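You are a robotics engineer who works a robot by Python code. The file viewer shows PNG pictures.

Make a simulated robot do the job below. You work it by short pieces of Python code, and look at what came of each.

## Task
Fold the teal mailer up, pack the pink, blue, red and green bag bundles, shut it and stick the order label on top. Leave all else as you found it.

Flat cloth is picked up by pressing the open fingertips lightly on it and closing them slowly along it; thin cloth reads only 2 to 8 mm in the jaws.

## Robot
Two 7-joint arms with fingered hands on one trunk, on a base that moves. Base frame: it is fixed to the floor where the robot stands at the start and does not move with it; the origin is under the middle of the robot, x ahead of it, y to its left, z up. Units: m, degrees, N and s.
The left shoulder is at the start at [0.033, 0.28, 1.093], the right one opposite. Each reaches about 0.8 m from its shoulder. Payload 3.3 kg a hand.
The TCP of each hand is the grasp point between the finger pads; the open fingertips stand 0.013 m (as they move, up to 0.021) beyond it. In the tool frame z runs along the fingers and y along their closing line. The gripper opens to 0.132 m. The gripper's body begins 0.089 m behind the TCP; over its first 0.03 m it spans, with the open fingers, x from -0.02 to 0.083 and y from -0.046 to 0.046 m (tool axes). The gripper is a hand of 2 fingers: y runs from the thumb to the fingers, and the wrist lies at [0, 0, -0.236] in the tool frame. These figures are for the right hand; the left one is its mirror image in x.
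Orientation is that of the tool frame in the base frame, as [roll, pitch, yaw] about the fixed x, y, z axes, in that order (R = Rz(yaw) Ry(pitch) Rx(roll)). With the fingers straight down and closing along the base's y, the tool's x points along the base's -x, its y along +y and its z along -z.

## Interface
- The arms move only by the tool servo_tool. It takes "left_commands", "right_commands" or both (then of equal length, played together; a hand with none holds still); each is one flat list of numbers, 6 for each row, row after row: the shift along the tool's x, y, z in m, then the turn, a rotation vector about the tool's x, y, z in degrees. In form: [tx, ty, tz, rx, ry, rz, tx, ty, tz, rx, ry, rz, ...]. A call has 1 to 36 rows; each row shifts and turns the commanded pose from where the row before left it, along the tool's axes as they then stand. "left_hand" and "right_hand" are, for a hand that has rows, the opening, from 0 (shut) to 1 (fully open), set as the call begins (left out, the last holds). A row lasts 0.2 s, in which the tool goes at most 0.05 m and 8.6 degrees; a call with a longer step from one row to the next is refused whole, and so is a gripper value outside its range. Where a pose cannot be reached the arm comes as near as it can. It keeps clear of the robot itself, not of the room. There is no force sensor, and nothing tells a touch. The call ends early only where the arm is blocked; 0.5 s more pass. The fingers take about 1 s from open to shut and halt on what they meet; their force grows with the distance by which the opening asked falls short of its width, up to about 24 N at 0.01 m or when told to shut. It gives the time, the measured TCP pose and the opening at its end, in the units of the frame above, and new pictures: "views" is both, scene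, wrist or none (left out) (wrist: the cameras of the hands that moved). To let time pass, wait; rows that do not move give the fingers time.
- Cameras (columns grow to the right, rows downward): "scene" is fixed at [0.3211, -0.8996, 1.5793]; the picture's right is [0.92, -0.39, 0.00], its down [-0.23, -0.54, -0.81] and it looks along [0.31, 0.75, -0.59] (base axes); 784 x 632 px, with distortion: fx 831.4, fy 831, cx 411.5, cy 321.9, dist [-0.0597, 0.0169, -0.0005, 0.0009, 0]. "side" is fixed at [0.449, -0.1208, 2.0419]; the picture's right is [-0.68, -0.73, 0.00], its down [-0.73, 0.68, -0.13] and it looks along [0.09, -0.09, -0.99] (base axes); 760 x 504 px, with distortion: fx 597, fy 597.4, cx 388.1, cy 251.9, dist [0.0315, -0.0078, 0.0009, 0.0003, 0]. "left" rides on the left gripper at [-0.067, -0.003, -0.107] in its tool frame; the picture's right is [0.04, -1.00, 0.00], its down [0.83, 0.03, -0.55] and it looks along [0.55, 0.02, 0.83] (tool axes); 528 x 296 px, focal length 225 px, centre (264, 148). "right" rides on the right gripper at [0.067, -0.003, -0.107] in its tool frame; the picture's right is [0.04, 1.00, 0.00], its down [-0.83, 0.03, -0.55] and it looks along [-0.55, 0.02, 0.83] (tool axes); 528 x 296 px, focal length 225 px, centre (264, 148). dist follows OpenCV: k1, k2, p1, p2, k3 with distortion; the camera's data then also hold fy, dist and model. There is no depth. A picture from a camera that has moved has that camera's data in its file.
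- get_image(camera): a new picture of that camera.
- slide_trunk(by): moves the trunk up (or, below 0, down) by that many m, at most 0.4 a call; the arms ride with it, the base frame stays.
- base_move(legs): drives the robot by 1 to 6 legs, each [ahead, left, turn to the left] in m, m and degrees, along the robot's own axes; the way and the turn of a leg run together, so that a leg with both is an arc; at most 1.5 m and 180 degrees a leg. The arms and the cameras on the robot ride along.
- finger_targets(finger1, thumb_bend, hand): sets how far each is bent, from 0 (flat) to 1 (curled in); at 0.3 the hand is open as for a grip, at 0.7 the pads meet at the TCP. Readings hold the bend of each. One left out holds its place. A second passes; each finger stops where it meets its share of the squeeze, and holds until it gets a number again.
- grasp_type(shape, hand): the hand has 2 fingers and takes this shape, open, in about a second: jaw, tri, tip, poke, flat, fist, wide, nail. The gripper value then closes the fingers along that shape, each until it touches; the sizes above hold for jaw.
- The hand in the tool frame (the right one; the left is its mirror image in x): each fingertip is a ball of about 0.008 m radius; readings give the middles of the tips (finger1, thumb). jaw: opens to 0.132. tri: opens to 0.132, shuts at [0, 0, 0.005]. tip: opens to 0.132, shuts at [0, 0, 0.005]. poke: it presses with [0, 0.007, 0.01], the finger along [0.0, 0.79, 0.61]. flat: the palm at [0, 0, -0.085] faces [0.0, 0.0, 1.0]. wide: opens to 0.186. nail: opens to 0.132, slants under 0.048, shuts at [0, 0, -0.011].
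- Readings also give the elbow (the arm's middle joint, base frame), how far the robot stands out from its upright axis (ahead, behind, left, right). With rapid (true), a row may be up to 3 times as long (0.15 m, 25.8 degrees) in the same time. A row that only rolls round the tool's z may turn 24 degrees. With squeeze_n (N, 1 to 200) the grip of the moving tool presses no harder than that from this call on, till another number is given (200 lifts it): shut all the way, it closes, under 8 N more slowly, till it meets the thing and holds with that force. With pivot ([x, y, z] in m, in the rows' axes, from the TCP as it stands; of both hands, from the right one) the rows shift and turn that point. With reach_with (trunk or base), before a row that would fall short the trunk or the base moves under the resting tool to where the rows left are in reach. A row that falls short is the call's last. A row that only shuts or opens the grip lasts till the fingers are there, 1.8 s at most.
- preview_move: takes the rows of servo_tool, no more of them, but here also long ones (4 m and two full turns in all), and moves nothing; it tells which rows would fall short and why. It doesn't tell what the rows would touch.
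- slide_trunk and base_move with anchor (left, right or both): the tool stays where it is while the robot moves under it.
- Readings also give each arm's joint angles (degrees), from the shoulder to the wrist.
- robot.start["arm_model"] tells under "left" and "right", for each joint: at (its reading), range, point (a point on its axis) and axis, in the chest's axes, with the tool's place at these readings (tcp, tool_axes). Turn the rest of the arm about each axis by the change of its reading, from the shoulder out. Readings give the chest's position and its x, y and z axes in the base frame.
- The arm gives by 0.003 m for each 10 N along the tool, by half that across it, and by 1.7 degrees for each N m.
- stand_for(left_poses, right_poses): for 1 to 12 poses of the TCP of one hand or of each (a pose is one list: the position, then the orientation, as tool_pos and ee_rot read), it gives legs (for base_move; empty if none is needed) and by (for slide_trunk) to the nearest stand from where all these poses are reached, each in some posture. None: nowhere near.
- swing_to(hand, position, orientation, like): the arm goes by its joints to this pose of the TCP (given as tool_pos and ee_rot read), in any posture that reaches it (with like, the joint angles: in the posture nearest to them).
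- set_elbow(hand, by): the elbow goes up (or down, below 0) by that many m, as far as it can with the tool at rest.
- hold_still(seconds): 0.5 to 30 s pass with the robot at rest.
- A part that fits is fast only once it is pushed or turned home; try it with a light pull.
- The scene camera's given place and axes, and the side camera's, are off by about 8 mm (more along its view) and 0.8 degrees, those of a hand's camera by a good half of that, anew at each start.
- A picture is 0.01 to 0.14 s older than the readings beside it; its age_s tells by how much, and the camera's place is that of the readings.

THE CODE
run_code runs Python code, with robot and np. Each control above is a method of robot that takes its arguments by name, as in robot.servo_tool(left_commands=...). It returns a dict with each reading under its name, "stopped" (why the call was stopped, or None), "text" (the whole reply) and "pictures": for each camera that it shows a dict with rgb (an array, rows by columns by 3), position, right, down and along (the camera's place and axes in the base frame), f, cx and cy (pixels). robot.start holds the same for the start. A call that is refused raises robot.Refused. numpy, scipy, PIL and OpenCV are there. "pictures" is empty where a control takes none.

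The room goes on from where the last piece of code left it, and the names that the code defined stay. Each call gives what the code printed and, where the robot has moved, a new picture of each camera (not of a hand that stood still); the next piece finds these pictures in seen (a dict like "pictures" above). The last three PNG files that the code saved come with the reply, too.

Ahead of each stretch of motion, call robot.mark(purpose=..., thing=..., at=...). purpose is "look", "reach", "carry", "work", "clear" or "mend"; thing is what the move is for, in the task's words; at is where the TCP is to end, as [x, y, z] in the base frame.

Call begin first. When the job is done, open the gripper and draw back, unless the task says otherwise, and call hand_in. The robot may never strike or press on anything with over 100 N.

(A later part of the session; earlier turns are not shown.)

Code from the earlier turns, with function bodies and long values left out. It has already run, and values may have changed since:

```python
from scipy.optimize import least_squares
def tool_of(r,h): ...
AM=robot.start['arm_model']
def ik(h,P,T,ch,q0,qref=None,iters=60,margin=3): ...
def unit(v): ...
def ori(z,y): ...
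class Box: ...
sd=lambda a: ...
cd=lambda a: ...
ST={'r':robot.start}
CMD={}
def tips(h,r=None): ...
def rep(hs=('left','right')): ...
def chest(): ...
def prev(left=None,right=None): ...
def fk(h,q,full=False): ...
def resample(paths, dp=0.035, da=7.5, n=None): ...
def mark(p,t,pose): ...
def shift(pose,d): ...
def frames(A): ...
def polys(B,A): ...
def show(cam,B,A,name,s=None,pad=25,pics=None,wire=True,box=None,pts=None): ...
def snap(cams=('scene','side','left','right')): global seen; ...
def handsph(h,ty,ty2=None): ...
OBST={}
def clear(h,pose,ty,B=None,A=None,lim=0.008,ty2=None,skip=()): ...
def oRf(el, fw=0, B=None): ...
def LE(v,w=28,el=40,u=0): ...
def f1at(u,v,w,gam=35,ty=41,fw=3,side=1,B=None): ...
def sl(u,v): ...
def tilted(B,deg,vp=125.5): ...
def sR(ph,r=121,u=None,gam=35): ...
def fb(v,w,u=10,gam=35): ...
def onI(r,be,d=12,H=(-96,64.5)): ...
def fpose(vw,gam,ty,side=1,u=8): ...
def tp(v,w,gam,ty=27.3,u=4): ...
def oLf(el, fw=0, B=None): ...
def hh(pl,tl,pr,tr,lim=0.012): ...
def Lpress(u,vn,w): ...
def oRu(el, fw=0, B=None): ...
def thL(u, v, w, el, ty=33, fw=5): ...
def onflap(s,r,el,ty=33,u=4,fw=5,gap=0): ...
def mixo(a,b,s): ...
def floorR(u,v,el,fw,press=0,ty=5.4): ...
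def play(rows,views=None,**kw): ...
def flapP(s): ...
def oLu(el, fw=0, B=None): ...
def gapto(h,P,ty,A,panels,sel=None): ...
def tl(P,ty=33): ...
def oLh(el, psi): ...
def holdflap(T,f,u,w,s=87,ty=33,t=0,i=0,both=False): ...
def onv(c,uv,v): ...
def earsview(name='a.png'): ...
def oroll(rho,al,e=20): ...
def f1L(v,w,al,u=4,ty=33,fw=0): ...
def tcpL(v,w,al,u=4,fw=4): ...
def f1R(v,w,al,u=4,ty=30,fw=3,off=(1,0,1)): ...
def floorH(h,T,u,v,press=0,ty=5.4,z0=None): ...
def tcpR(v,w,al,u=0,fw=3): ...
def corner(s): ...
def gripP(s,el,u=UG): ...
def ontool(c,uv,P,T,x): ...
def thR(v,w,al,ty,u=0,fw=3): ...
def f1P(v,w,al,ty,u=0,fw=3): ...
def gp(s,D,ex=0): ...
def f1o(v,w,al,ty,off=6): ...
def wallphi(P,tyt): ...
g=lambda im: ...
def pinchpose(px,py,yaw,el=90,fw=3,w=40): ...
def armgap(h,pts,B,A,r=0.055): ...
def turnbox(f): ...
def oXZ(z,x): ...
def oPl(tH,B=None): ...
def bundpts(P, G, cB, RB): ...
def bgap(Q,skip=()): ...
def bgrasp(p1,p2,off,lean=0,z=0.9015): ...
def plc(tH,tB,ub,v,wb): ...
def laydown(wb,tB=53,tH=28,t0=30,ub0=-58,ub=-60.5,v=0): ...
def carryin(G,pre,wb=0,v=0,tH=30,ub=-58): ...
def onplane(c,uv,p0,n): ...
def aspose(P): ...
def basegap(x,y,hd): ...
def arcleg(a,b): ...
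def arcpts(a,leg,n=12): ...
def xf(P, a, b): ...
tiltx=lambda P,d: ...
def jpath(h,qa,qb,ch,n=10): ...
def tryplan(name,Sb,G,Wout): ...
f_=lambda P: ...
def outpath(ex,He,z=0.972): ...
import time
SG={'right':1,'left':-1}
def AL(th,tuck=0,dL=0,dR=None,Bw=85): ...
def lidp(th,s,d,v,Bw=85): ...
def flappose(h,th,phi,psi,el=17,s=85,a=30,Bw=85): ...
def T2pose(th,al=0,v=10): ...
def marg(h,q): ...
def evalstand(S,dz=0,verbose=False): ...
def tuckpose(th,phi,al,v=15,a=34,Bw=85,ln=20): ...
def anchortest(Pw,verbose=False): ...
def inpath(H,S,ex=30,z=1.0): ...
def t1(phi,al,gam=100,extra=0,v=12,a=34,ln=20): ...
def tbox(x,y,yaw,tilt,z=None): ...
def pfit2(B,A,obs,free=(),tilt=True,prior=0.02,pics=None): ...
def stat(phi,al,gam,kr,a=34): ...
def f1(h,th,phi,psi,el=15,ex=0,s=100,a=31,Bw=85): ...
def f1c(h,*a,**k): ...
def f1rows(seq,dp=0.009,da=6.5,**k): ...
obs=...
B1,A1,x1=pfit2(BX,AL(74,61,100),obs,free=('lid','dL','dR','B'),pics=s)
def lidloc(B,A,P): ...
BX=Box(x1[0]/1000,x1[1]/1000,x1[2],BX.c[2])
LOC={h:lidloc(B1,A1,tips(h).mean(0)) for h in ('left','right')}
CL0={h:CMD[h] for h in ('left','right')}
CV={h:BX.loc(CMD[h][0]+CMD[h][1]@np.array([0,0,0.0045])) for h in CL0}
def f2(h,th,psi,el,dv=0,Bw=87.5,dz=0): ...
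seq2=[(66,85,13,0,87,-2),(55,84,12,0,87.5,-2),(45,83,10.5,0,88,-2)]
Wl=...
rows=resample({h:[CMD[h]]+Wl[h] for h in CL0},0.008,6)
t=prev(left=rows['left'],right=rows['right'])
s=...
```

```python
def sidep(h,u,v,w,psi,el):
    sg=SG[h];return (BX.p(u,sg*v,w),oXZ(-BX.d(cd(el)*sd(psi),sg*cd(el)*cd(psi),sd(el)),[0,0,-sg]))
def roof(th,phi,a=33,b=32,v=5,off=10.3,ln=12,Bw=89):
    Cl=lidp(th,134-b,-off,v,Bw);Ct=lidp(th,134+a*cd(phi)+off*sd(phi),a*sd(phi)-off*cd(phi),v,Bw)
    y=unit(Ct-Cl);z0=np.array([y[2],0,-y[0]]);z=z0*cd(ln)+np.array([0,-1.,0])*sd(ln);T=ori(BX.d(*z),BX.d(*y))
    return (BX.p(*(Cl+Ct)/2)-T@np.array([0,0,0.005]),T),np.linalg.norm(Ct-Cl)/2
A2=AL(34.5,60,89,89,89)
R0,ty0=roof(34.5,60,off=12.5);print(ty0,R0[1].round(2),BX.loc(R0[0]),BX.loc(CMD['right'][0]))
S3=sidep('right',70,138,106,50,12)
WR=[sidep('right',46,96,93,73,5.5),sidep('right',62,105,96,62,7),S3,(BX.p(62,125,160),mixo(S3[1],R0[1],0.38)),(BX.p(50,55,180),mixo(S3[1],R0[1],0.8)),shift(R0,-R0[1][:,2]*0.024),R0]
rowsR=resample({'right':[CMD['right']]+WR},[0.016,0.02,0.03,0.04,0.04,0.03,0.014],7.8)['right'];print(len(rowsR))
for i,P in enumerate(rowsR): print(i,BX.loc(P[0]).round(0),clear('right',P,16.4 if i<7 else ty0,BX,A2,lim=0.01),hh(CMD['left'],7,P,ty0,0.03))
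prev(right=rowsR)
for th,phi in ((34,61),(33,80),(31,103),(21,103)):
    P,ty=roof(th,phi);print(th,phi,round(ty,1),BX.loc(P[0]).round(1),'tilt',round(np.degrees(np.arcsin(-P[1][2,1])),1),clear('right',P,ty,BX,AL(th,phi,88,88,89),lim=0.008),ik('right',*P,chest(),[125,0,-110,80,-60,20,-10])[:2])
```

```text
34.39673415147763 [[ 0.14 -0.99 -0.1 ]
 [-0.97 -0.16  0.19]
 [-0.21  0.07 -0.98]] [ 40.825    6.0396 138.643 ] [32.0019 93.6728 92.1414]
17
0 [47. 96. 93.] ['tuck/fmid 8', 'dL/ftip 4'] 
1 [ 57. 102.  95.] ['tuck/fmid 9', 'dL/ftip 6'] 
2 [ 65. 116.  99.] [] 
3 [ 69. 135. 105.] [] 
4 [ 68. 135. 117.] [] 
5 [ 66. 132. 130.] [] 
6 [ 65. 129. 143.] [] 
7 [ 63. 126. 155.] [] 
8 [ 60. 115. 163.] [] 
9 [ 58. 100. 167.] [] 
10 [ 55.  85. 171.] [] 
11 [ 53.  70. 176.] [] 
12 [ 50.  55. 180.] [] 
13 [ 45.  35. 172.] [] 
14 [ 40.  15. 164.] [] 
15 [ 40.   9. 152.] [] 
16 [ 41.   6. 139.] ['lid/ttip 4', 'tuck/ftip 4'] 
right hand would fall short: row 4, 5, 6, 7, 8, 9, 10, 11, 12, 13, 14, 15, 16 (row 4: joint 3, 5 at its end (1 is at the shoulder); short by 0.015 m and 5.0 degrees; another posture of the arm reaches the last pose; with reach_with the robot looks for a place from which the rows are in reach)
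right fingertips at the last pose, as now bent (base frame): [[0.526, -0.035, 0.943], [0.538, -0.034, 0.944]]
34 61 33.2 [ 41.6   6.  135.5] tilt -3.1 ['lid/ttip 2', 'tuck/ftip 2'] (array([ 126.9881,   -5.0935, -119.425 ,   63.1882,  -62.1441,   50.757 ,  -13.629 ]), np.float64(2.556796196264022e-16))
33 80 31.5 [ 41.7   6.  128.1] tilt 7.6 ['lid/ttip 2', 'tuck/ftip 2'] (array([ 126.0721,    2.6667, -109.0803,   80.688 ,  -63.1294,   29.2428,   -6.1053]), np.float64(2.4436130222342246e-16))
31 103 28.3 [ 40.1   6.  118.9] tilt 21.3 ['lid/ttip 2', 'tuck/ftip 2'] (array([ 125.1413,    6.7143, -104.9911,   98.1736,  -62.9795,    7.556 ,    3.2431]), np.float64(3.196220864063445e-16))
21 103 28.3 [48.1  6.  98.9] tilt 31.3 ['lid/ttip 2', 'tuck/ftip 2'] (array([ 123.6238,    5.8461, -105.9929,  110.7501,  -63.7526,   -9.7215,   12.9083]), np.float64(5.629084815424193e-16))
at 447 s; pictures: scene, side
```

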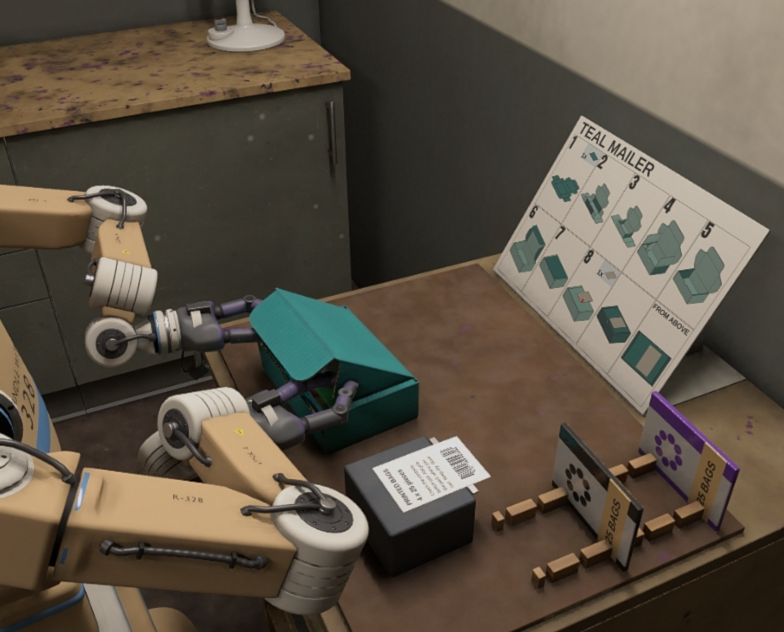

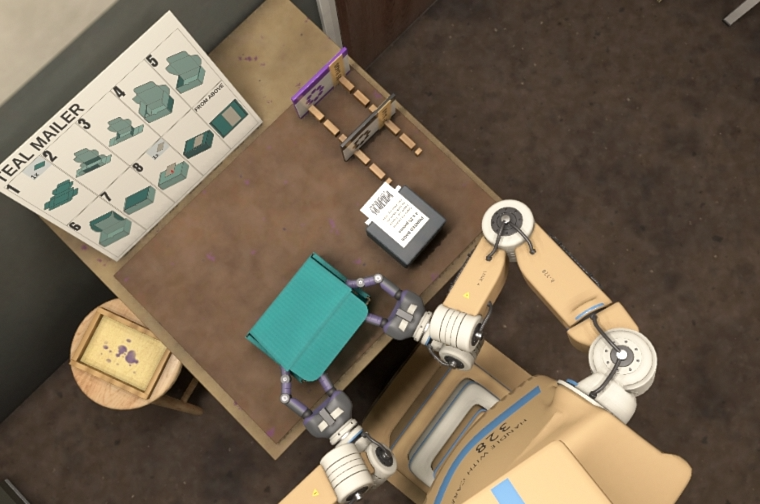

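```python
def trypath(h,W,ty,A,dp=0.035,da=7.8,show_=True,lim=0.01):
    rows=resample({h:[CMD[h]]+W},dp,da)[h];q=np.array(ST['r'][h+'_joint angles']);ch=chest();worst=0;mm=99
    for i,P in enumerate(rows):
        q,e,pts=ik(h,*P,ch,q,iters=22);worst=max(worst,e);mm=min(mm,marg(h,q))
        if show_: print(i,BX.loc(P[0]).round(0),q.round(0),round(e,3),clear(h,P,ty,BX,A,lim=lim))
    return rows,worst,mm
R0,ty0=roof(34.5,60,off=12.5,ln=15)
WR=[sidep('right',46,96,93,73,5.5),sidep('right',62,105,96,62,7),sidep('right',68,135,112,52,10),sidep('right',35,140,160,32,22),sidep('right',28,95,178,12,45),shift(R0,-R0[1][:,2]*0.028+BX.d(-0.003,0.008,0)),R0]
rowsR,w_,m_=trypath('right',WR,20,A2,[0.016,0.02,0.03,0.04,0.04,0.035,0.014]);print(w_,m_)
prev(right=rowsR)
```

```text
0 [47. 96. 93.] [  86.   24. -112.  135.  -68. -108.   81.] 0.0 ['tuck/fmid 7', 'dL/ftip 8']
1 [ 57. 102.  95.] [  97.   21. -127.  139.  -72. -107.   99.] 0.0 ['tuck/fmid 9', 'dL/ftip 9']
2 [ 64. 116. 102.] [ 108.   14. -144.  141.  -79. -111.  122.] 0.002 []
3 [ 67. 135. 114.] [ 108.   15. -144.  141.  -81. -112.  123.] 0.043 []
4 [ 56. 137. 129.] [ 110.   14. -144.  141.  -81. -112.  122.] 0.076 []
5 [ 46. 138. 144.] [ 111.   13. -144.  141.  -81. -112.  122.] 0.111 []
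6 [ 35. 140. 159.] [ 113.   12. -144.  141.  -81. -112.  122.] 0.148 []
7 [ 33. 129. 164.] [ 120.    2. -144.  141.  -81.  -98.  125.] 0.167 []
8 [ 32. 119. 169.] [ 118.    5. -144.  141.  -81. -102.  117.] 0.185 []
9 [ 30. 108. 173.] [ 120.    1. -144.  141.  -81.  -99.  115.] 0.206 []
10 [ 28.  97. 177.] [ 122.   -3. -144.  141.  -81.  -94.  114.] 0.225 []
11 [ 29.  81. 176.] [ 121.   -5. -144.  141.  -81.  -94.  110.] 0.244 []
12 [ 31.  65. 173.] [ 121.   28. -102.   87.  -58.   35.   -8.] 0.0 []
13 [ 33.  48. 170.] [ 125.   17. -106.   78.  -61.   41.  -11.] 0.0 []
14 [ 35.  32. 167.] [ 128.    6. -114.   68.  -63.   49.  -15.] 0.0 []
15 [ 37.  19. 161.] [ 129.   -2. -120.   62.  -62.   55.  -16.] 0.0 []
16 [ 39.  13. 150.] [ 128.   -2. -119.   63.  -62.   53.  -15.] 0.0 ['lid/ttip 8', 'tuck/ftip 7']
17 [ 41.   6. 139.] [ 126.   -2. -118.   64.  -61.   51.  -14.] 0.0 ['lid/ttip -3', 'tuck/ftip -3']
0.2439685777110513 3.0
right hand would fall short: row 4, 5, 6, 7, 8, 9, 10, 11, 12, 13, 14, 15, 16, 18 (row 4: joint 3, 5 at its end (1 is at the shoulder); short by 0.016 m and 5.0 degrees; another posture of the arm reaches the last pose; with reach_with the robot looks for a place from which the rows are in reach)
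right fingertips at the last pose, as now bent (base frame): [[0.526, -0.035, 0.943], [0.538, -0.034, 0.944]]
at 447 s; pictures: scene, side
```

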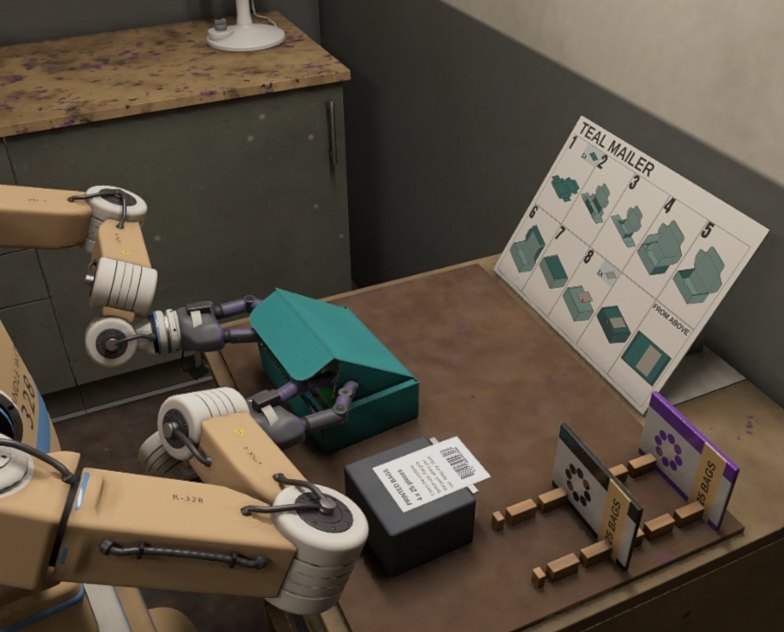

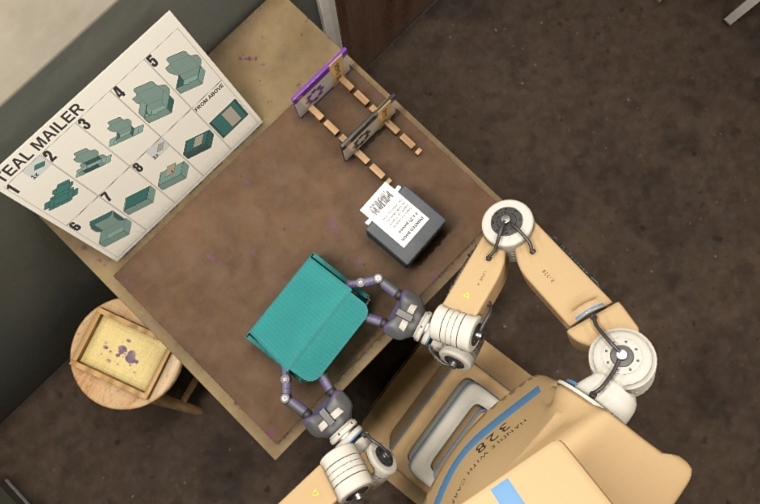

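```python
print(BX.loc(chest()[0]+chest()[1]@np.array([0.0167,-0.2796,0.0009])))
WR=[sidep('right',44,97,92,70,5),sidep('right',53,108,92,61,5),sidep('right',44,134,95,55,7),sidep('right',6,140,122,50,22),sidep('right',2,112,164,32,44),shift(R0,-R0[1][:,2]*0.028+BX.d(-0.006,0.012,0)),R0]
rowsR,w_,m_=trypath('right',WR,17,A2,[0.014,0.016,0.025,0.035,0.04,0.035,0.014]);print(w_,m_)
prev(right=rowsR)
```

```text
[455.6566 257.6858 280.8787]
0 [41. 96. 92.] [  88.   23. -115.  134.  -68. -107.   85.] 0.0 ['tuck/fmid 7', 'dL/ftip 5']
1 [ 49. 103.  92.] [  99.   18. -132.  136.  -73. -110.  105.] 0.0 ['dL/ftip -1']
2 [ 49. 119.  93.] [ 106.   13. -144.  136.  -81. -112.  125.] 0.007 ['dL/ftip 3']
3 [ 38. 135.  99.] [ 107.   15. -144.  138.  -81. -112.  123.] 0.037 []
4 [ 20. 138. 112.] [ 116.    9. -144.  141.  -81.  -98.  128.] 0.062 []
5 [  6. 138. 125.] [ 120.    5. -144.  141.  -81.  -90.  130.] 0.091 []
6 [  5. 131. 136.] [ 119.    8. -144.  141.  -81.  -95.  123.] 0.117 []
7 [  4. 123. 147.] [ 121.    5. -144.  141.  -81.  -92.  123.] 0.142 []
8 [  3. 116. 158.] [ 122.    2. -144.  141.  -81.  -90.  121.] 0.171 []
9 [  5. 105. 164.] [ 122.   -0. -144.  141.  -81.  -89.  118.] 0.195 []
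10 [ 10.  90. 164.] [111.  38. -87.  98. -62.  16.   4.] 0.0 []
11 [ 15.  76. 165.] [117.  31. -94.  92. -62.  23.   1.] 0.0 []
12 [ 20.  61. 165.] [ 122.   23. -101.   84.  -63.   31.   -4.] 0.0 []
13 [ 25.  47. 165.] [ 125.   14. -108.   76.  -63.   40.   -9.] 0.0 []
14 [ 30.  33. 165.] [ 128.    3. -116.   66.  -63.   51.  -15.] 0.0 []
15 [ 35.  22. 160.] [ 129.   -2. -121.   61.  -62.   56.  -17.] 0.0 []
16 [ 38.  14. 149.] [ 128.   -2. -119.   63.  -62.   53.  -15.] 0.0 ['lid/ttip 6', 'tuck/ftip 4']
17 [ 41.   6. 139.] [ 126.   -2. -118.   64.  -61.   51.  -14.] 0.0 ['lid/ttip -4', 'tuck/ftip -4']
0.1954917876985321 3.0
right hand would fall short: row 4, 5, 6, 7, 8, 9, 10, 11, 12, 13, 14, 15, 16, 18 (row 4: joint 3, 5, 6 at its end (1 is at the shoulder); short by 0.019 m and 5.0 degrees; another posture of the arm reaches the last pose; with reach_with the robot looks for a place from which the rows are in reach)
right fingertips at the last pose, as now bent (base frame): [[0.526, -0.035, 0.943], [0.538, -0.034, 0.944]]
at 447 s; pictures: scene, side
```

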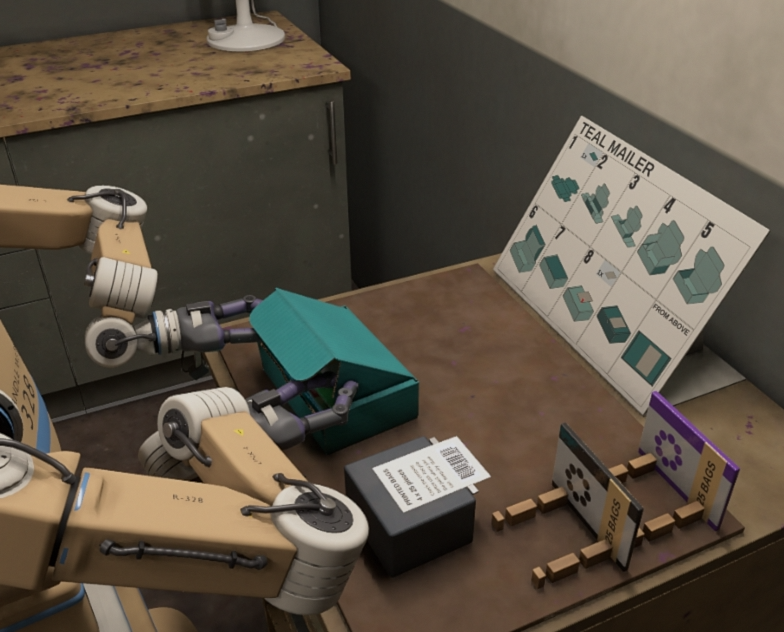

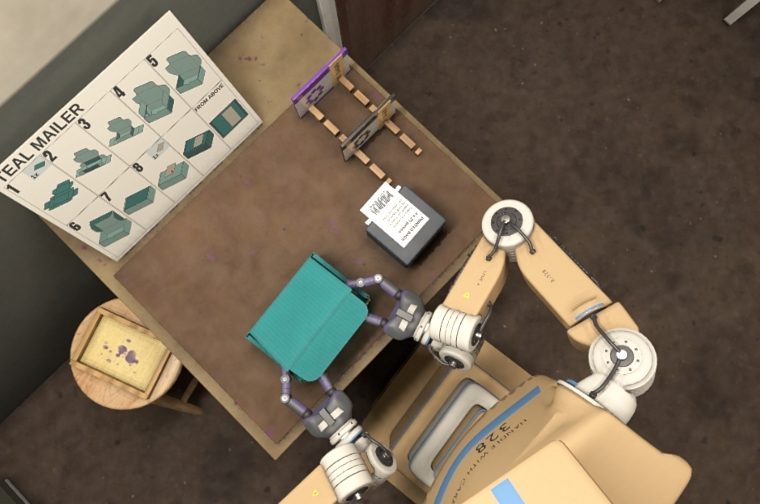

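```python
ch=chest()
def fam(h,P,seeds):
    out=[]
    for q0 in seeds:
        q,e,pts=ik(h,*P,ch,q0,qref=q0,iters=40,margin=1.5)
        if e<0.001 and not any(np.abs(q-o[0]).max()<6 for o in out): out.append((q,pts[3]))
    return out
seeds=[np.array([a,b,c,130,d,-90,e],float) for a,b,c,d,e in ((30,10,-20,-80,20),(40,25,-40,-75,30),(50,35,-55,-70,40),(60,40,-70,-65,50),(70,35,-85,-70,65),(85,30,-105,-70,80),(100,20,-125,-70,100),(60,60,-60,-30,10),(50,50,-50,0,0))]
for a in [(32,94,92,80,5.5),(46,96,93,75,5.5),(56,100,94,70,5.5),(56,120,94,60,6),(44,134,95,55,7),(44,134,95,40,7),(6,140,122,50,22),(-10,140,130,40,15),(2,112,164,32,44)]:
    print(a)
    for q,el in fam('right',sidep('right',*a),seeds): print('    ',q.round(0),el.round(2))
```

```text
(32, 94, 92, 80, 5.5)
     [  63.   24.  -83.  130.  -82. -111.   70.] [ 0.42 -0.4   0.95]
     [  69.   25.  -91.  130.  -73. -110.   69.] [ 0.43 -0.4   0.98]
     [  77.   24. -101.  131.  -62. -109.   68.] [ 0.44 -0.4   1.01]
     [  85.   22. -111.  131.  -51. -108.   66.] [ 0.45 -0.39  1.04]
(46, 96, 93, 75, 5.5)
     [  69.   27.  -90.  135.  -82. -109.   76.] [ 0.42 -0.41  0.97]
     [  80.   26. -105.  135.  -67. -109.   75.] [ 0.44 -0.4   1.02]
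     [  89.   23. -117.  135.  -55. -108.   75.] [ 0.45 -0.39  1.06]
     [  74.   27.  -97.  135.  -76. -109.   76.] [ 0.43 -0.41  0.99]
(56, 100, 94, 70, 5.5)
     [  78.   28. -103.  138.  -82. -109.   86.] [ 0.44 -0.42  1.01]
     [  84.   26. -110.  138.  -75. -109.   86.] [ 0.44 -0.41  1.03]
     [  93.   22. -123.  138.  -62. -109.   86.] [ 0.45 -0.39  1.07]
(56, 120, 94, 60, 6)
     [ 102.   17. -139.  138.  -82. -114.  120.] [ 0.45 -0.37  1.11]
(44, 134, 95, 55, 7)
(44, 134, 95, 40, 7)
     [ 10.  18.  15. 123. -69. -10. -43.] [ 0.24 -0.43  0.82]
     [ 35.  67. -59. 125.   3.  -4. -30.] [ 0.29 -0.59  0.98]
(6, 140, 122, 50, 22)
     [ 32.  26.   2. 127. -82. -32. -10.] [ 0.33 -0.45  0.87]
     [ 34.  41. -13. 128. -62. -29.  -7.] [ 0.33 -0.51  0.91]
     [ 43.  54. -33. 129. -44. -27.  -5.] [ 0.33 -0.55  0.96]
     [ 60.  62. -59. 129. -29. -26.  -2.] [ 0.34 -0.57  1.02]
(-10, 140, 130, 40, 15)
     [ 31.  23.   9. 114. -79. -17. -31.] [ 0.33 -0.44  0.87]
     [ 31.  40. -10. 116. -55. -11. -25.] [ 0.32 -0.51  0.9 ]
     [ 56.  63. -58. 118. -19.  -5. -15.] [ 0.33 -0.57  1.01]
(2, 112, 164, 32, 44)
     [ 83.  39. -45. 103. -82.  -3.   2.] [ 0.43 -0.47  1.06]
     [ 91.  44. -61. 105. -71.   2.   5.] [ 0.42 -0.49  1.09]
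     [106.  48. -85. 107. -55.   8.  10.] [ 0.4  -0.51  1.14]
at 447 s; pictures: none, as the robot has not moved
```

```python
for a in [(32,95,92,70,5.5),(32,96,92,62,5.5),(32,97,92,55,5.5),(33,98,92,48,5.5),(26,98,92,58,3),(40,106,92,45,6),(46,116,92,42,7),(40,130,104,38,14)]:
    P=sidep('right',*a);print(a,clear('right',P,22,BX,A2,lim=0.012))
    for q,el in fam('right',P,seeds): print('    ',q.round(0),el.round(2))
```

```text
(32, 95, 92, 70, 5.5) ['tuck/fmid 7', 'dL/ftip 11']
     [  86.   23. -112.  132.  -82. -106.   96.] [ 0.45 -0.39  1.05]
     [  96.   19. -125.  133.  -68. -105.   95.] [ 0.46 -0.37  1.09]
(32, 96, 92, 62, 5.5) ['tuck/fmid 8', 'dL/fdist 8']
     [ 102.   12. -136.  131.  -82. -108.  121.] [ 0.46 -0.34  1.11]
(32, 97, 92, 55, 5.5) ['tuck/fmid 10', 'dL/fdist 6']
(33, 98, 92, 48, 5.5) ['dL/fdist 4', 'printer/palm 8']
(26, 98, 92, 58, 3) ['tuck/fmid 11', 'dL/fdist 5', 'printer/palm 11']
(40, 106, 92, 45, 6) ['dL/ftip -2', 'printer/palm 8']
     [ 33.  59. -60. 128.   7. -15. -37.] [ 0.3  -0.57  0.95]
(46, 116, 92, 42, 7) ['dL/ftip 4', 'printer/palm 10']
     [  8.  16.  12. 125. -64. -15. -45.] [ 0.23 -0.42  0.82]
     [ 34.  63. -60. 127.   4. -10. -33.] [ 0.29 -0.58  0.97]
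(40, 130, 104, 38, 14) ['printer/cam 9']
     [ 19.  22.  12. 124. -76. -14. -32.] [ 0.28 -0.45  0.84]
     [ 18.  41.  -6. 125. -51. -10. -28.] [ 0.28 -0.52  0.88]
     [ 47.  68. -61. 126. -10.  -7. -21.] [ 0.31 -0.59  1.  ]
at 447 s; pictures: none, as the robot has not moved
```

```python
BX_true=BX
def withback(d):
    global BX
    hd=ST['r']['robot x, y, heading'][2];dv=np.array([cd(hd),sd(hd),0])*d
    BX=Box(BX_true.c[0]+dv[0],BX_true.c[1]+dv[1],BX_true.yaw,BX_true.c[2]);return dv
def wayR(ln=18):
    R0,ty0=roof(34.5,60,off=12.5,ln=ln)
    return [sidep('right',106,100,96,80,7),sidep('right',88,128,128,76,14),sidep('right',45,130,160,66,22),sidep('right',25,105,178,45,42),shift(R0,-R0[1][:,2]*0.03+BX.d(-0.002,0.012,0)),R0],ty0
for d in (0.07,0.09):
    dv=withback(d);print('back',d)
    W,ty0=wayR();W[0]=sidep('right',34+d*1000,100,96,80,7);W[1]=sidep('right',18+d*1000,128,128,76,14)
    rowsR,w_,m_=trypath('right',W,17,A2,[0.02,0.035,0.04,0.04,0.035,0.014],show_=(d==0.07));print(w_,m_)
    prev(right=rowsR)
    WLx=[shift(CMD['left'],dv),sidep('left',48,96,94,76,5.5),sidep('left',62,106,96,66,7),sidep('left',66,140,106,52,12),sidep('left',50,190,125,35,26)]
    rowsL,w_,m_=trypath('left',WLx,17,A2,[0.015,0.016,0.02,0.03,0.035],show_=(d==0.07));print(w_,m_)
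    prev(left=rowsL)
BX=BX_true
```

```text
back 0.07
0 [ 97. 113. 111.] [ 78.  33. -92. 137. -62. -97.  60.] 0.0 ['tuck/ftip 9']
1 [ 81. 128. 134.] [ 93.  38. -95. 139. -65. -78.  68.] 0.0 []
2 [ 55. 130. 153.] [ 90.  50. -86. 134. -39. -57.  31.] 0.0 []
3 [ 42. 126. 163.] [ 94.  50. -82. 127. -46. -41.  32.] 0.0 []
4 [ 37. 119. 168.] [ 97.  49. -80. 121. -51. -29.  30.] 0.0 []
5 [ 31. 113. 172.] [101.  46. -80. 114. -54. -17.  26.] 0.0 []
6 [ 26. 106. 177.] [105.  42. -83. 104. -57.  -5.  21.] 0.0 []
7 [ 26.  96. 177.] [109.  38. -86.  97. -58.   3.  15.] 0.0 []
8 [ 28.  86. 175.] [112.  33. -90.  90. -59.  12.   9.] 0.0 []
9 [ 30.  75. 174.] [116.  27. -95.  81. -60.  20.   2.] 0.0 []
10 [ 31.  64. 172.] [ 119.   20. -101.   71.  -61.   30.   -5.] 0.0 []
11 [ 33.  53. 171.] [ 122.   11. -109.   60.  -62.   41.  -13.] 0.0 []
12 [ 35.  43. 169.] [ 123.   -0. -123.   47.  -59.   57.  -19.] 0.0 []
13 [ 36.  32. 168.] [ 124.   -9. -141.   39.  -42.   74.  -11.] 0.0 []
14 [ 38.  23. 160.] [ 123.  -11. -144.   38.  -36.   77.   -8.] 0.004 []
15 [ 39.  15. 149.] [ 121.  -13. -144.   35.  -39.   77.  -10.] 0.0 ['lid/ttip 6', 'tuck/ftip 5']
16 [ 41.   7. 139.] [ 121.  -13. -143.   38.  -35.   74.   -6.] 0.0 ['lid/ttip -4', 'tuck/ftip -4']
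0.0036670755814909905 3.0
right hand would fall short: row 3, 4, 5, 6, 7, 8, 9, 10, 11, 12, 13, 14, 15, 16, 17 (row 3: joint 5 at its end (1 is at the shoulder); short by 0.028 m and 7.0 degrees; another posture of the arm reaches the last pose; with reach_with the robot looks for a place from which the rows are in reach)
right fingertips at the last pose, as now bent (base frame): [[0.595, -0.024, 0.943], [0.607, -0.023, 0.944]]
0 [ 87. -92.  93.] [  81.   14. -103.  121.  -56. -105.   65.] 0.0 []
1 [ 72. -92.  93.] [  86.   13. -108.  119.  -54. -102.   68.] 0.0 ['tuck/fdist 9']
2 [ 57. -92.  93.] [  90.   11. -112.  116.  -53.  -98.   72.] 0.0 ['tuck/fmid 8', 'dR/ttip 7']
3 [ 42. -92.  93.] [  93.    9. -116.  113.  -53.  -95.   77.] 0.0 ['tuck/fmid 6', 'dR/ttip 7']
4 [ 35. -93.  93.] [  97.    7. -120.  112.  -53.  -92.   82.] 0.0 ['tuck/fprox 5', 'dR/ttip 8']
5 [ 49. -97.  94.] [ 102.    6. -126.  117.  -56.  -92.   91.] 0.0 ['tuck/fmid 6', 'dR/ftip 5']
6 [  60. -105.   96.] [ 112.   -5. -143.  121.  -65.  -91.  121.] 0.0 ['tuck/fmid 9', 'dR/ftip 7']
7 [  64. -120.  100.] [ 111.   -3. -144.  125.  -81.  -95.  136.] 0.021 []
8 [  66. -138.  105.] [ 113.    0. -144.  130.  -81.  -98.  133.] 0.055 []
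9 [  61. -155.  112.] [ 115.    2. -144.  134.  -81.  -96.  131.] 0.091 []
10 [  56. -173.  118.] [ 114.    8. -144.  137.  -81. -101.  123.] 0.13 []
11 [  50. -190.  125.] [ 115.   11. -144.  140.  -81. -101.  119.] 0.168 []
0.16799099433475823 3.0
left hand would fall short: row 8, 9, 10, 11, 12 (row 8: joint 3, 5 at its end (1 is at the shoulder); short by 0.009 m and 4.0 degrees; another posture of the arm reaches the last pose; with reach_with the robot looks for a place from which the rows are in reach)
left fingertips at the last pose, as now bent (base frame): [[0.561, 0.161, 0.934], [0.57, 0.172, 0.934]]
back 0.09
0.03620132149239063 3.0
right hand would fall short: row 3, 4, 5, 6, 7, 8, 9, 10, 11, 12, 13, 14, 15, 16, 17 (row 3: joint 5 at its end (1 is at the shoulder); short by 0.037 m and 7.0 degrees; the last pose is in reach with the trunk moved by 0.05 m; with reach_with the robot looks for a place from which the rows are in reach)
right fingertips at the last pose, as now bent (base frame): [[0.615, -0.021, 0.943], [0.627, -0.02, 0.944]]
0.18088576838509818 3.0
left hand would fall short: row 9, 10, 11, 12, 13, 14 (row 9: joint 3, 5 at its end (1 is at the shoulder); short by 0.005 m and 3.0 degrees; another posture of the arm reaches the last pose; with reach_with the robot looks for a place from which the rows are in reach)
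left fingertips at the last pose, as now bent (base frame): [[0.581, 0.164, 0.933], [0.589, 0.175, 0.934]]
at 447 s; pictures: scene, side
```

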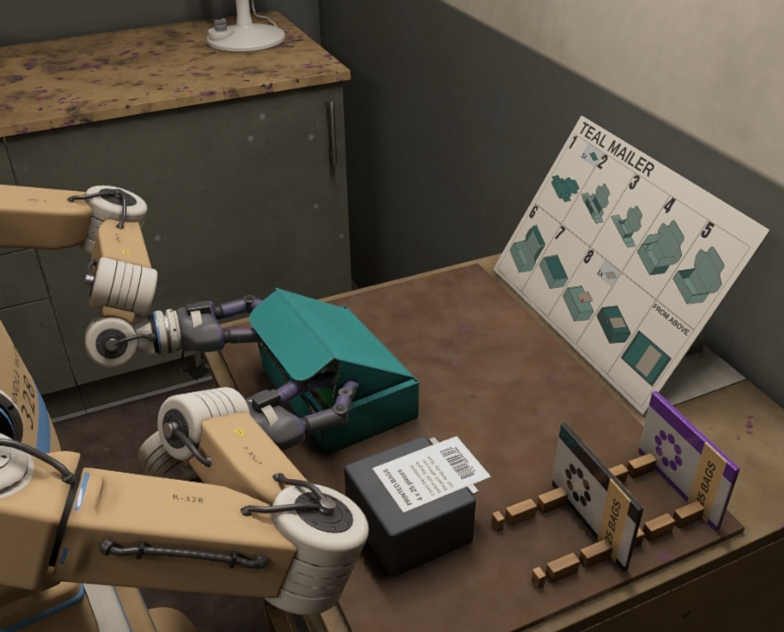

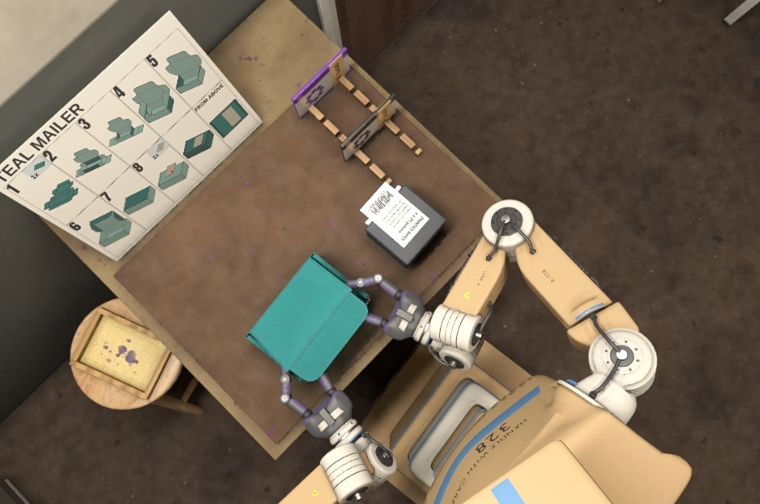

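```python
from scipy.spatial import ConvexHull
def prep(B,A,keys):
    out=[]
    for k,P in polys(B,A).items():
        if k not in keys: continue
        n=unit(np.cross(P[1]-P[0],P[-1]-P[0]));e1=unit(P[1]-P[0]);e2=np.cross(n,e1);p=np.column_stack([(P-P[0])@e1,(P-P[0])@e2]);hl=ConvexHull(p);p=p[hl.vertices]
        out.append((k,P[0],n,e1,e2,p,np.roll(p,-1,0)-p))
    return out
def pdist(Q,pr):
    k,o,n,e1,e2,p,E=pr;D=Q-o;d=D@n;q=np.column_stack([D@e1,D@e2]);R=q[:,None]-p[None]
    t=np.clip((R*E).sum(2)/(E*E).sum(1),0,1);de=np.linalg.norm(R-t[...,None]*E,axis=2).min(1)
    ins=((E[None,:,0]*R[...,1]-E[None,:,1]*R[...,0])>=0).all(1);return np.hypot(d,np.where(ins,0,de))-0.0015
def handgap(h,P,ty,PR,ob=('printer','mat')):
    nm,C,r=HS[(h,ty)] if (h,ty) in HS else HS.setdefault((h,ty),handsph(h,ty));Q=P[0]+C@P[1].T
    out=[(pdist(Q,pr)-r).min() for pr in PR]
    for k in ob:
        c,R,hf=OBST[k];q=np.abs((Q-c)@R)-hf;out.append((np.linalg.norm(np.maximum(q,0),axis=1)+np.minimum(q.max(1),0)-r).min())
    return np.array(out)
HS={}
def fkw(h,q,ch):
    p,t=fk(h,q);return (ch[0]+ch[1]@p,ch[1]@t)
def jopt(h,q0,Wguess,qs,ty,PR,ch,gaps,mg=4,nfev=40,wq=0.004):
    # qs: initial joint guesses (last one is fixed); keeps near the guessed positions only weakly
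    rg=np.array(AM[h]['range']);N=len(qs)-1
    def f(x):
        Q=np.vstack([q0,x.reshape(N,7),qs[-1]]);Ps=[fkw(h,q,ch) for q in Q];r=[]
        for i in range(1,N+2):
            r.append((Ps[i][0]-Ps[i-1][0])*8);r.append((Q[i]-Q[i-1])*wq)
            for P,gp in ((Ps[i],gaps[i]),(fkw(h,(Q[i]+Q[i-1])/2,ch),min(gaps[i],gaps[i-1]))):
                r.append(np.minimum(handgap(h,P,ty,PR)-gp,0)*200)
        return np.concatenate(r)
    lo=np.tile(rg[:,0]+mg,N);hi=np.tile(rg[:,1]-mg,N);x0=np.clip(np.concatenate(qs[:-1]),lo+1e-3,hi-1e-3)
    from scipy.sparse import lil_matrix
    m=len(f(x0))//(N+1);S=lil_matrix((m*(N+1),7*N),dtype=int)
    for i in range(N): S[m*i:m*(i+2),7*i:7*i+7]=1
    r=least_squares(f,x0,bounds=(lo,hi),jac_sparsity=S,x_scale=10,diff_step=None,max_nfev=nfev)
    return np.vstack([q0,r.x.reshape(N,7),qs[-1]]),r.cost
PR=prep(BX,A2,('lid','tuck','dL','F','sL','tL'))
q0=np.array(ST['r']['right_joint angles']);ch=chest()
print(BX.loc(fkw('right',q0,ch)[0]),BX.loc(tool_of(ST['r'],'right')[0]))
R0,ty0=roof(34.5,60,off=12.5,ln=15);Rh=shift(R0,-R0[1][:,2]*0.03+BX.d(-0.002,0.012,0))
Wg=[sidep('right',44,96,92,77,5.5),sidep('right',58,100,93,74,5.5),sidep('right',58,114,96,72,7),sidep('right',48,130,102,72,12),sidep('right',25,136,112,72,20),sidep('right',5,138,135,66,28),sidep('right',0,132,165,55,36),sidep('right',8,100,178,40,48),sidep('right',22,55,176,20,62),Rh]
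qs=[];q=q0.copy()
ref=[q0,[72,27,-94,135,-76,-109,76],[75,30,-94,139,-75,-106,72],[75,36,-88,140,-70,-98,65],[78,40,-85,139,-65,-85,58],[82,45,-82,134,-58,-66,45],[90,48,-80,126,-54,-44,32],[102,44,-84,112,-56,-12,20],[118,24,-100,85,-60,28,0],[128,0,-118,62,-62,54,-16]]
for P,qr in zip(Wg,ref):
    q,e,_=ik('right',*P,ch,qr,qref=qr,iters=25);qs.append(q);print(q.round(0),round(e,3))
t0=time.time()
Q,cst=jopt('right',q0,Wg,qs,15,PR,ch,[0.002,0.003,0.004,0.006,0.007,0.008]+[0.012]*5);print(cst,time.time()-t0)
for q in Q:
    P=fkw('right',q,ch);z=-BX.R.T@P[1][:,2];print(q.round(0),BX.loc(P[0]).round(0),'psi %.0f el %.0f'%(np.degrees(np.arctan2(z[0],z[1])),np.degrees(np.arcsin(z[2]))),(handgap('right',P,15,PR)*1000).round(0))
```

```text
[31.8013 93.273  94.8603] [31.8686 94.1923 94.    ]
[  69.   26.  -92.  134.  -77. -110.   72.] 0.0
[  71.   28.  -96.  138.  -77. -110.   75.] 0.0
[  76.   31.  -98.  141.  -80. -106.   80.] 0.0
[ 115.   14. -144.  141.  -39.  -98.   88.] 0.008
[ 41.  42. -41. 141. -45. -71.   6.] 0.0
[ 89.  50. -77. 135. -60. -48.  45.] 0.0
[ 98.  51. -75. 126. -61. -22.  36.] 0.0
[110.  42. -81. 110. -65.   2.  24.] 0.0
[122.  23. -98.  88. -64.  26.   6.] 0.0
[ 130.   -1. -120.   62.  -63.   56.  -18.] 0.0
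0.5034649959794464 11.408504247665405
[  68.   24.  -90.  130.  -74. -111.   69.] [32. 93. 95.] psi 80 el 5 [25. 20.  2.  4. 21. 22. 50. 21.]
[  69.   26.  -93.  134.  -77. -110.   72.] [49. 93. 86.] psi 76 el 6 [14. 36. 13.  4. 12. 13. 45. 24.]
[  70.   28.  -97.  138.  -77. -111.   75.] [ 67. 102.  78.] psi 74 el 7 [ 6. 54. 24.  8.  9.  8. 33. 32.]
[  74.   32. -100.  140.  -79. -107.   79.] [ 62. 120.  80.] psi 73 el 9 [ 9. 51. 27.  6.  6.  7. 17. 30.]
[ 112.   16. -141.  140.  -45.  -98.   76.] [ 42. 127.  93.] psi 72 el 11 [19. 36. 23.  9. 17. 17. 32. 35.]
[ 50.  46. -50. 140. -47. -69.  16.] [ 19. 142. 108.] psi 72 el 21 [51. 25. 15. 19. 39. 39. 39. 70.]
[ 82.  52. -71. 136. -57. -46.  40.] [ 11. 140. 131.] psi 64 el 28 [ 78.  20.  25.  22.  59.  60.  49. 109.]
[ 97.  50. -75. 126. -60. -19.  34.] [ 13. 115. 152.] psi 50 el 38 [ 92.  13.  15.  12.  76.  77.  82. 142.]
[109.  40. -82. 110. -64.   4.  23.] [ 20.  85. 167.] psi 35 el 49 [100.  17.  17.  23.  90.  91. 120. 156.]
[122.  23. -98.  87. -65.  29.   6.] [ 31.  55. 174.] psi 15 el 63 [101.  21.  22.  41. 104. 103. 159. 162.]
[ 130.   -1. -120.   62.  -63.   56.  -18.] [ 37.  26. 167.] psi -15 el 74 [ 94.  18.  18.  63. 115. 112. 186. 155.]
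at 447 s; pictures: none, as the robot has not moved
```

```python
qs=[q.copy() for q in Q[1:]];qs[3]=np.array([76,37,-93,140,-74,-93,66.]);qs[4]=np.array([78,43,-85,139,-68,-72,53.])
qs.insert(4,(qs[3]+qs[4])/2)
Q,cst=jopt('right',q0,None,qs,15,PR,ch,[0.002,0.003,0.006,0.008,0.009,0.010]+[0.014]*6,mg=3.5,nfev=70,wq=0.01);print(cst)
def showQ(h,Q,ty,PR):
    for q in Q:
        P=fkw(h,q,ch);z=-BX.R.T@P[1][:,2];print(q.round(0),BX.loc(P[0]).round(0),'psi %.0f el %.0f'%(np.degrees(np.arctan2(z[0],SG[h]*z[1])),np.degrees(np.arcsin(z[2]))),(handgap(h,P,ty,PR)*1000).round(0))
showQ('right',Q,15,PR)
W=[fkw('right',q,ch) for q in Q[1:]]+[R0]
rowsR=resample({'right':[CMD['right']]+W},[0.016]*5+[0.025]*2+[0.035]*4+[0.014],7.5)['right'];print(len(rowsR))
prev(right=rowsR)
```

```text
0.6338703525821809
[  68.   24.  -90.  130.  -74. -111.   69.] [32. 93. 95.] psi 80 el 5 [25. 20.  2.  4. 21. 22. 50. 21.]
[  69.   26.  -93.  135.  -76. -110.   70.] [53. 94. 86.] psi 76 el 6 [14. 37. 13.  4. 13. 14. 45. 26.]
[  70.   29.  -97.  139.  -77. -111.   70.] [ 69. 106.  80.] psi 73 el 7 [ 6. 54. 25.  9.  8.  6. 31. 32.]
[  73.   32.  -98.  140.  -77. -108.   67.] [ 61. 123.  84.] psi 75 el 8 [10. 51. 29.  8.  8.  8. 21. 29.]
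[ 78.  36. -92. 140. -74. -94.  59.] [ 40. 128.  93.] psi 75 el 13 [20. 35. 18.  9. 18. 18. 32. 40.]
[ 82.  39. -86. 140. -71. -81.  52.] [ 24. 133. 106.] psi 75 el 18 [36. 23. 10. 11. 31. 31. 38. 62.]
[ 87.  44. -81. 140. -68. -64.  44.] [ 15. 137. 125.] psi 71 el 23 [59. 18. 14. 17. 49. 49. 39. 93.]
[ 93.  50. -76. 135. -62. -40.  37.] [ 12. 129. 146.] psi 62 el 30 [ 86.  16.  20.  17.  70.  70.  64. 131.]
[103.  47. -78. 123. -62. -15.  28.] [ 13. 110. 162.] psi 50 el 40 [ 99.  17.  19.  17.  84.  85.  96. 150.]
[113.  37. -86. 106. -64.   9.  15.] [ 20.  82. 170.] psi 33 el 53 [101.  18.  18.  26.  95.  95. 130. 159.]
[ 123.   21. -100.   84.  -65.   32.    0.] [ 31.  54. 175.] psi 12 el 64 [102.  23.  23.  44. 107. 105. 162. 163.]
[ 130.   -1. -120.   62.  -63.   56.  -18.] [ 37.  26. 167.] psi -15 el 74 [ 94.  18.  18.  63. 115. 112. 186. 155.]
22
every row is in reach
right fingertips at the last pose, as now bent (base frame): [[0.526, -0.035, 0.943], [0.538, -0.034, 0.944]]
at 447 s; pictures: scene, side
```

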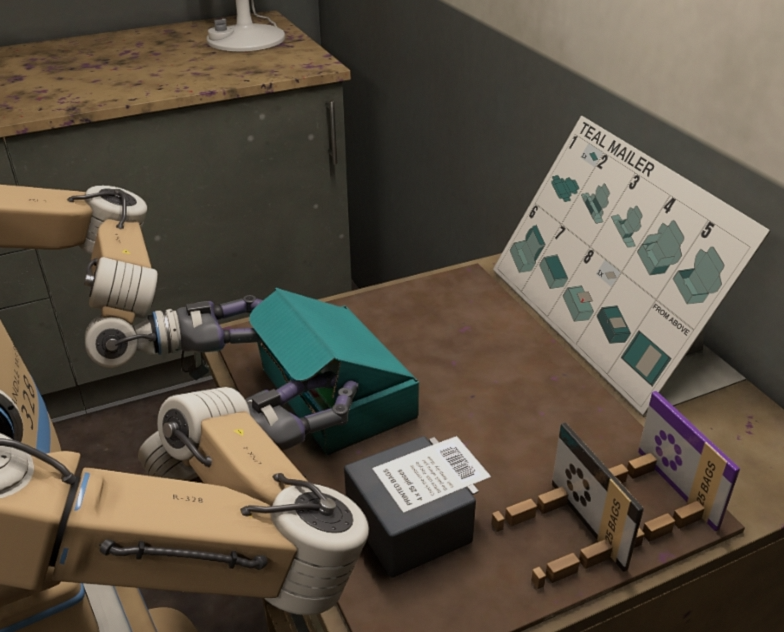

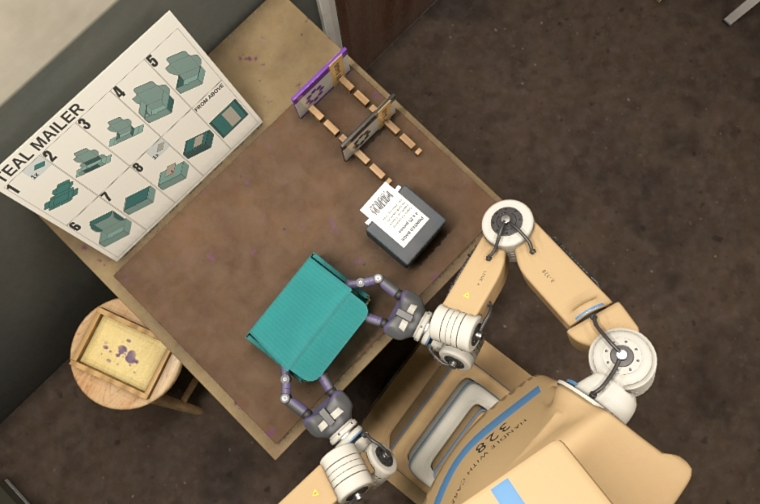

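```python
for i,P in enumerate(rowsR): print(i,BX.loc(P[0]).round(0),(handgap('right',P,17,PR)*1000).round(0).min(),(handgap('right',P,34,PR)*1000).round(0).min())
mark('clear','teal mailer dust flap',rowsR[9])
r=play({'right':[CMD['right']]+rowsR[:11]},right_hand=0.13);rep()
```

```text
0 [47. 94. 88.] 6.0 11.0
1 [60. 99. 83.] 4.0 9.0
2 [ 68. 109.  80.] 6.0 4.0
3 [ 62. 122.  84.] 7.0 6.0
4 [ 48. 126.  89.] 6.0 -7.0
5 [ 35. 130.  97.] 8.0 -6.0
6 [ 23. 133. 107.] 9.0 -2.0
7 [ 15. 136. 127.] 14.0 2.0
8 [ 13. 131. 140.] 12.0 -1.0
9 [ 12. 124. 151.] 14.0 1.0
10 [ 12. 115. 158.] 14.0 5.0
11 [ 14. 106. 164.] 15.0 8.0
12 [ 17.  94. 167.] 16.0 12.0
13 [ 20.  83. 170.] 17.0 16.0
14 [ 24.  73. 172.] 19.0 20.0
15 [ 28.  62. 174.] 21.0 25.0
16 [ 31.  52. 174.] 23.0 29.0
17 [ 34.  41. 172.] 21.0 28.0
18 [ 36.  30. 169.] 19.0 27.0
19 [ 38.  21. 161.] 13.0 21.0
20 [ 39.  14. 150.] 4.0 12.0
21 [ 41.   6. 139.] -6.0 3.0
left [0.5253 0.0631 0.9042]  dev mm [-3.1 -0.   1.5] deg [ 0.2 -0.1  0.1] gap 0.0 q [71.1, 15.5, -93.2, 124.1, -65.2, -110.3, 62.6] tips [[0.0007, 0.0065, 0.0046], [0.0, -0.0083, 0.0041]]
right [ 0.58   -0.1389  0.9664]  dev mm [ 0.5 -0.1 -1.7] deg [-0.1  0.1  0.1] gap 0.0168 q [100.0, 47.9, -77.0, 126.8, -62.4, -21.2, 30.4] tips [[0.0003, 0.0159, 0.0049], [0.0008, -0.0167, 0.0049]]
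at 451 s; pictures: scene, right, side
```

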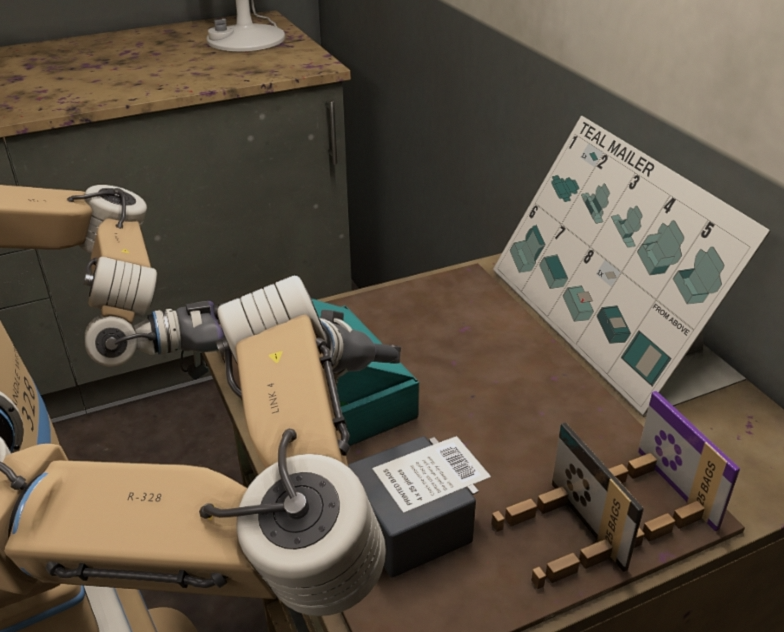

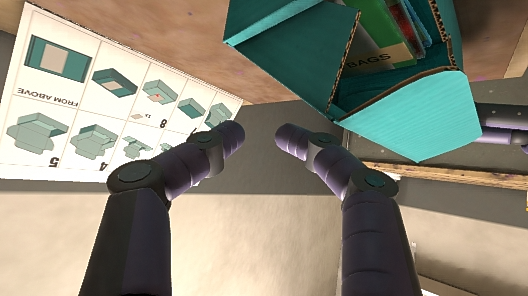

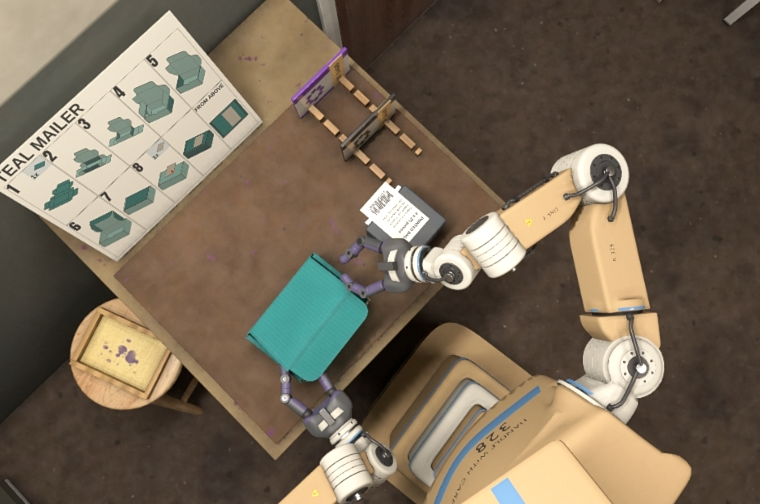

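```python
s=snap(('left','right','scene','side'))
show('right',BX,A2,pics=s,name='/tmp/a.png',box=(210,0,500,180));show('side',BX,A2,pics=s,name='/tmp/b.png')
```

```text
at 451 s; pictures: a.png, b.png
```

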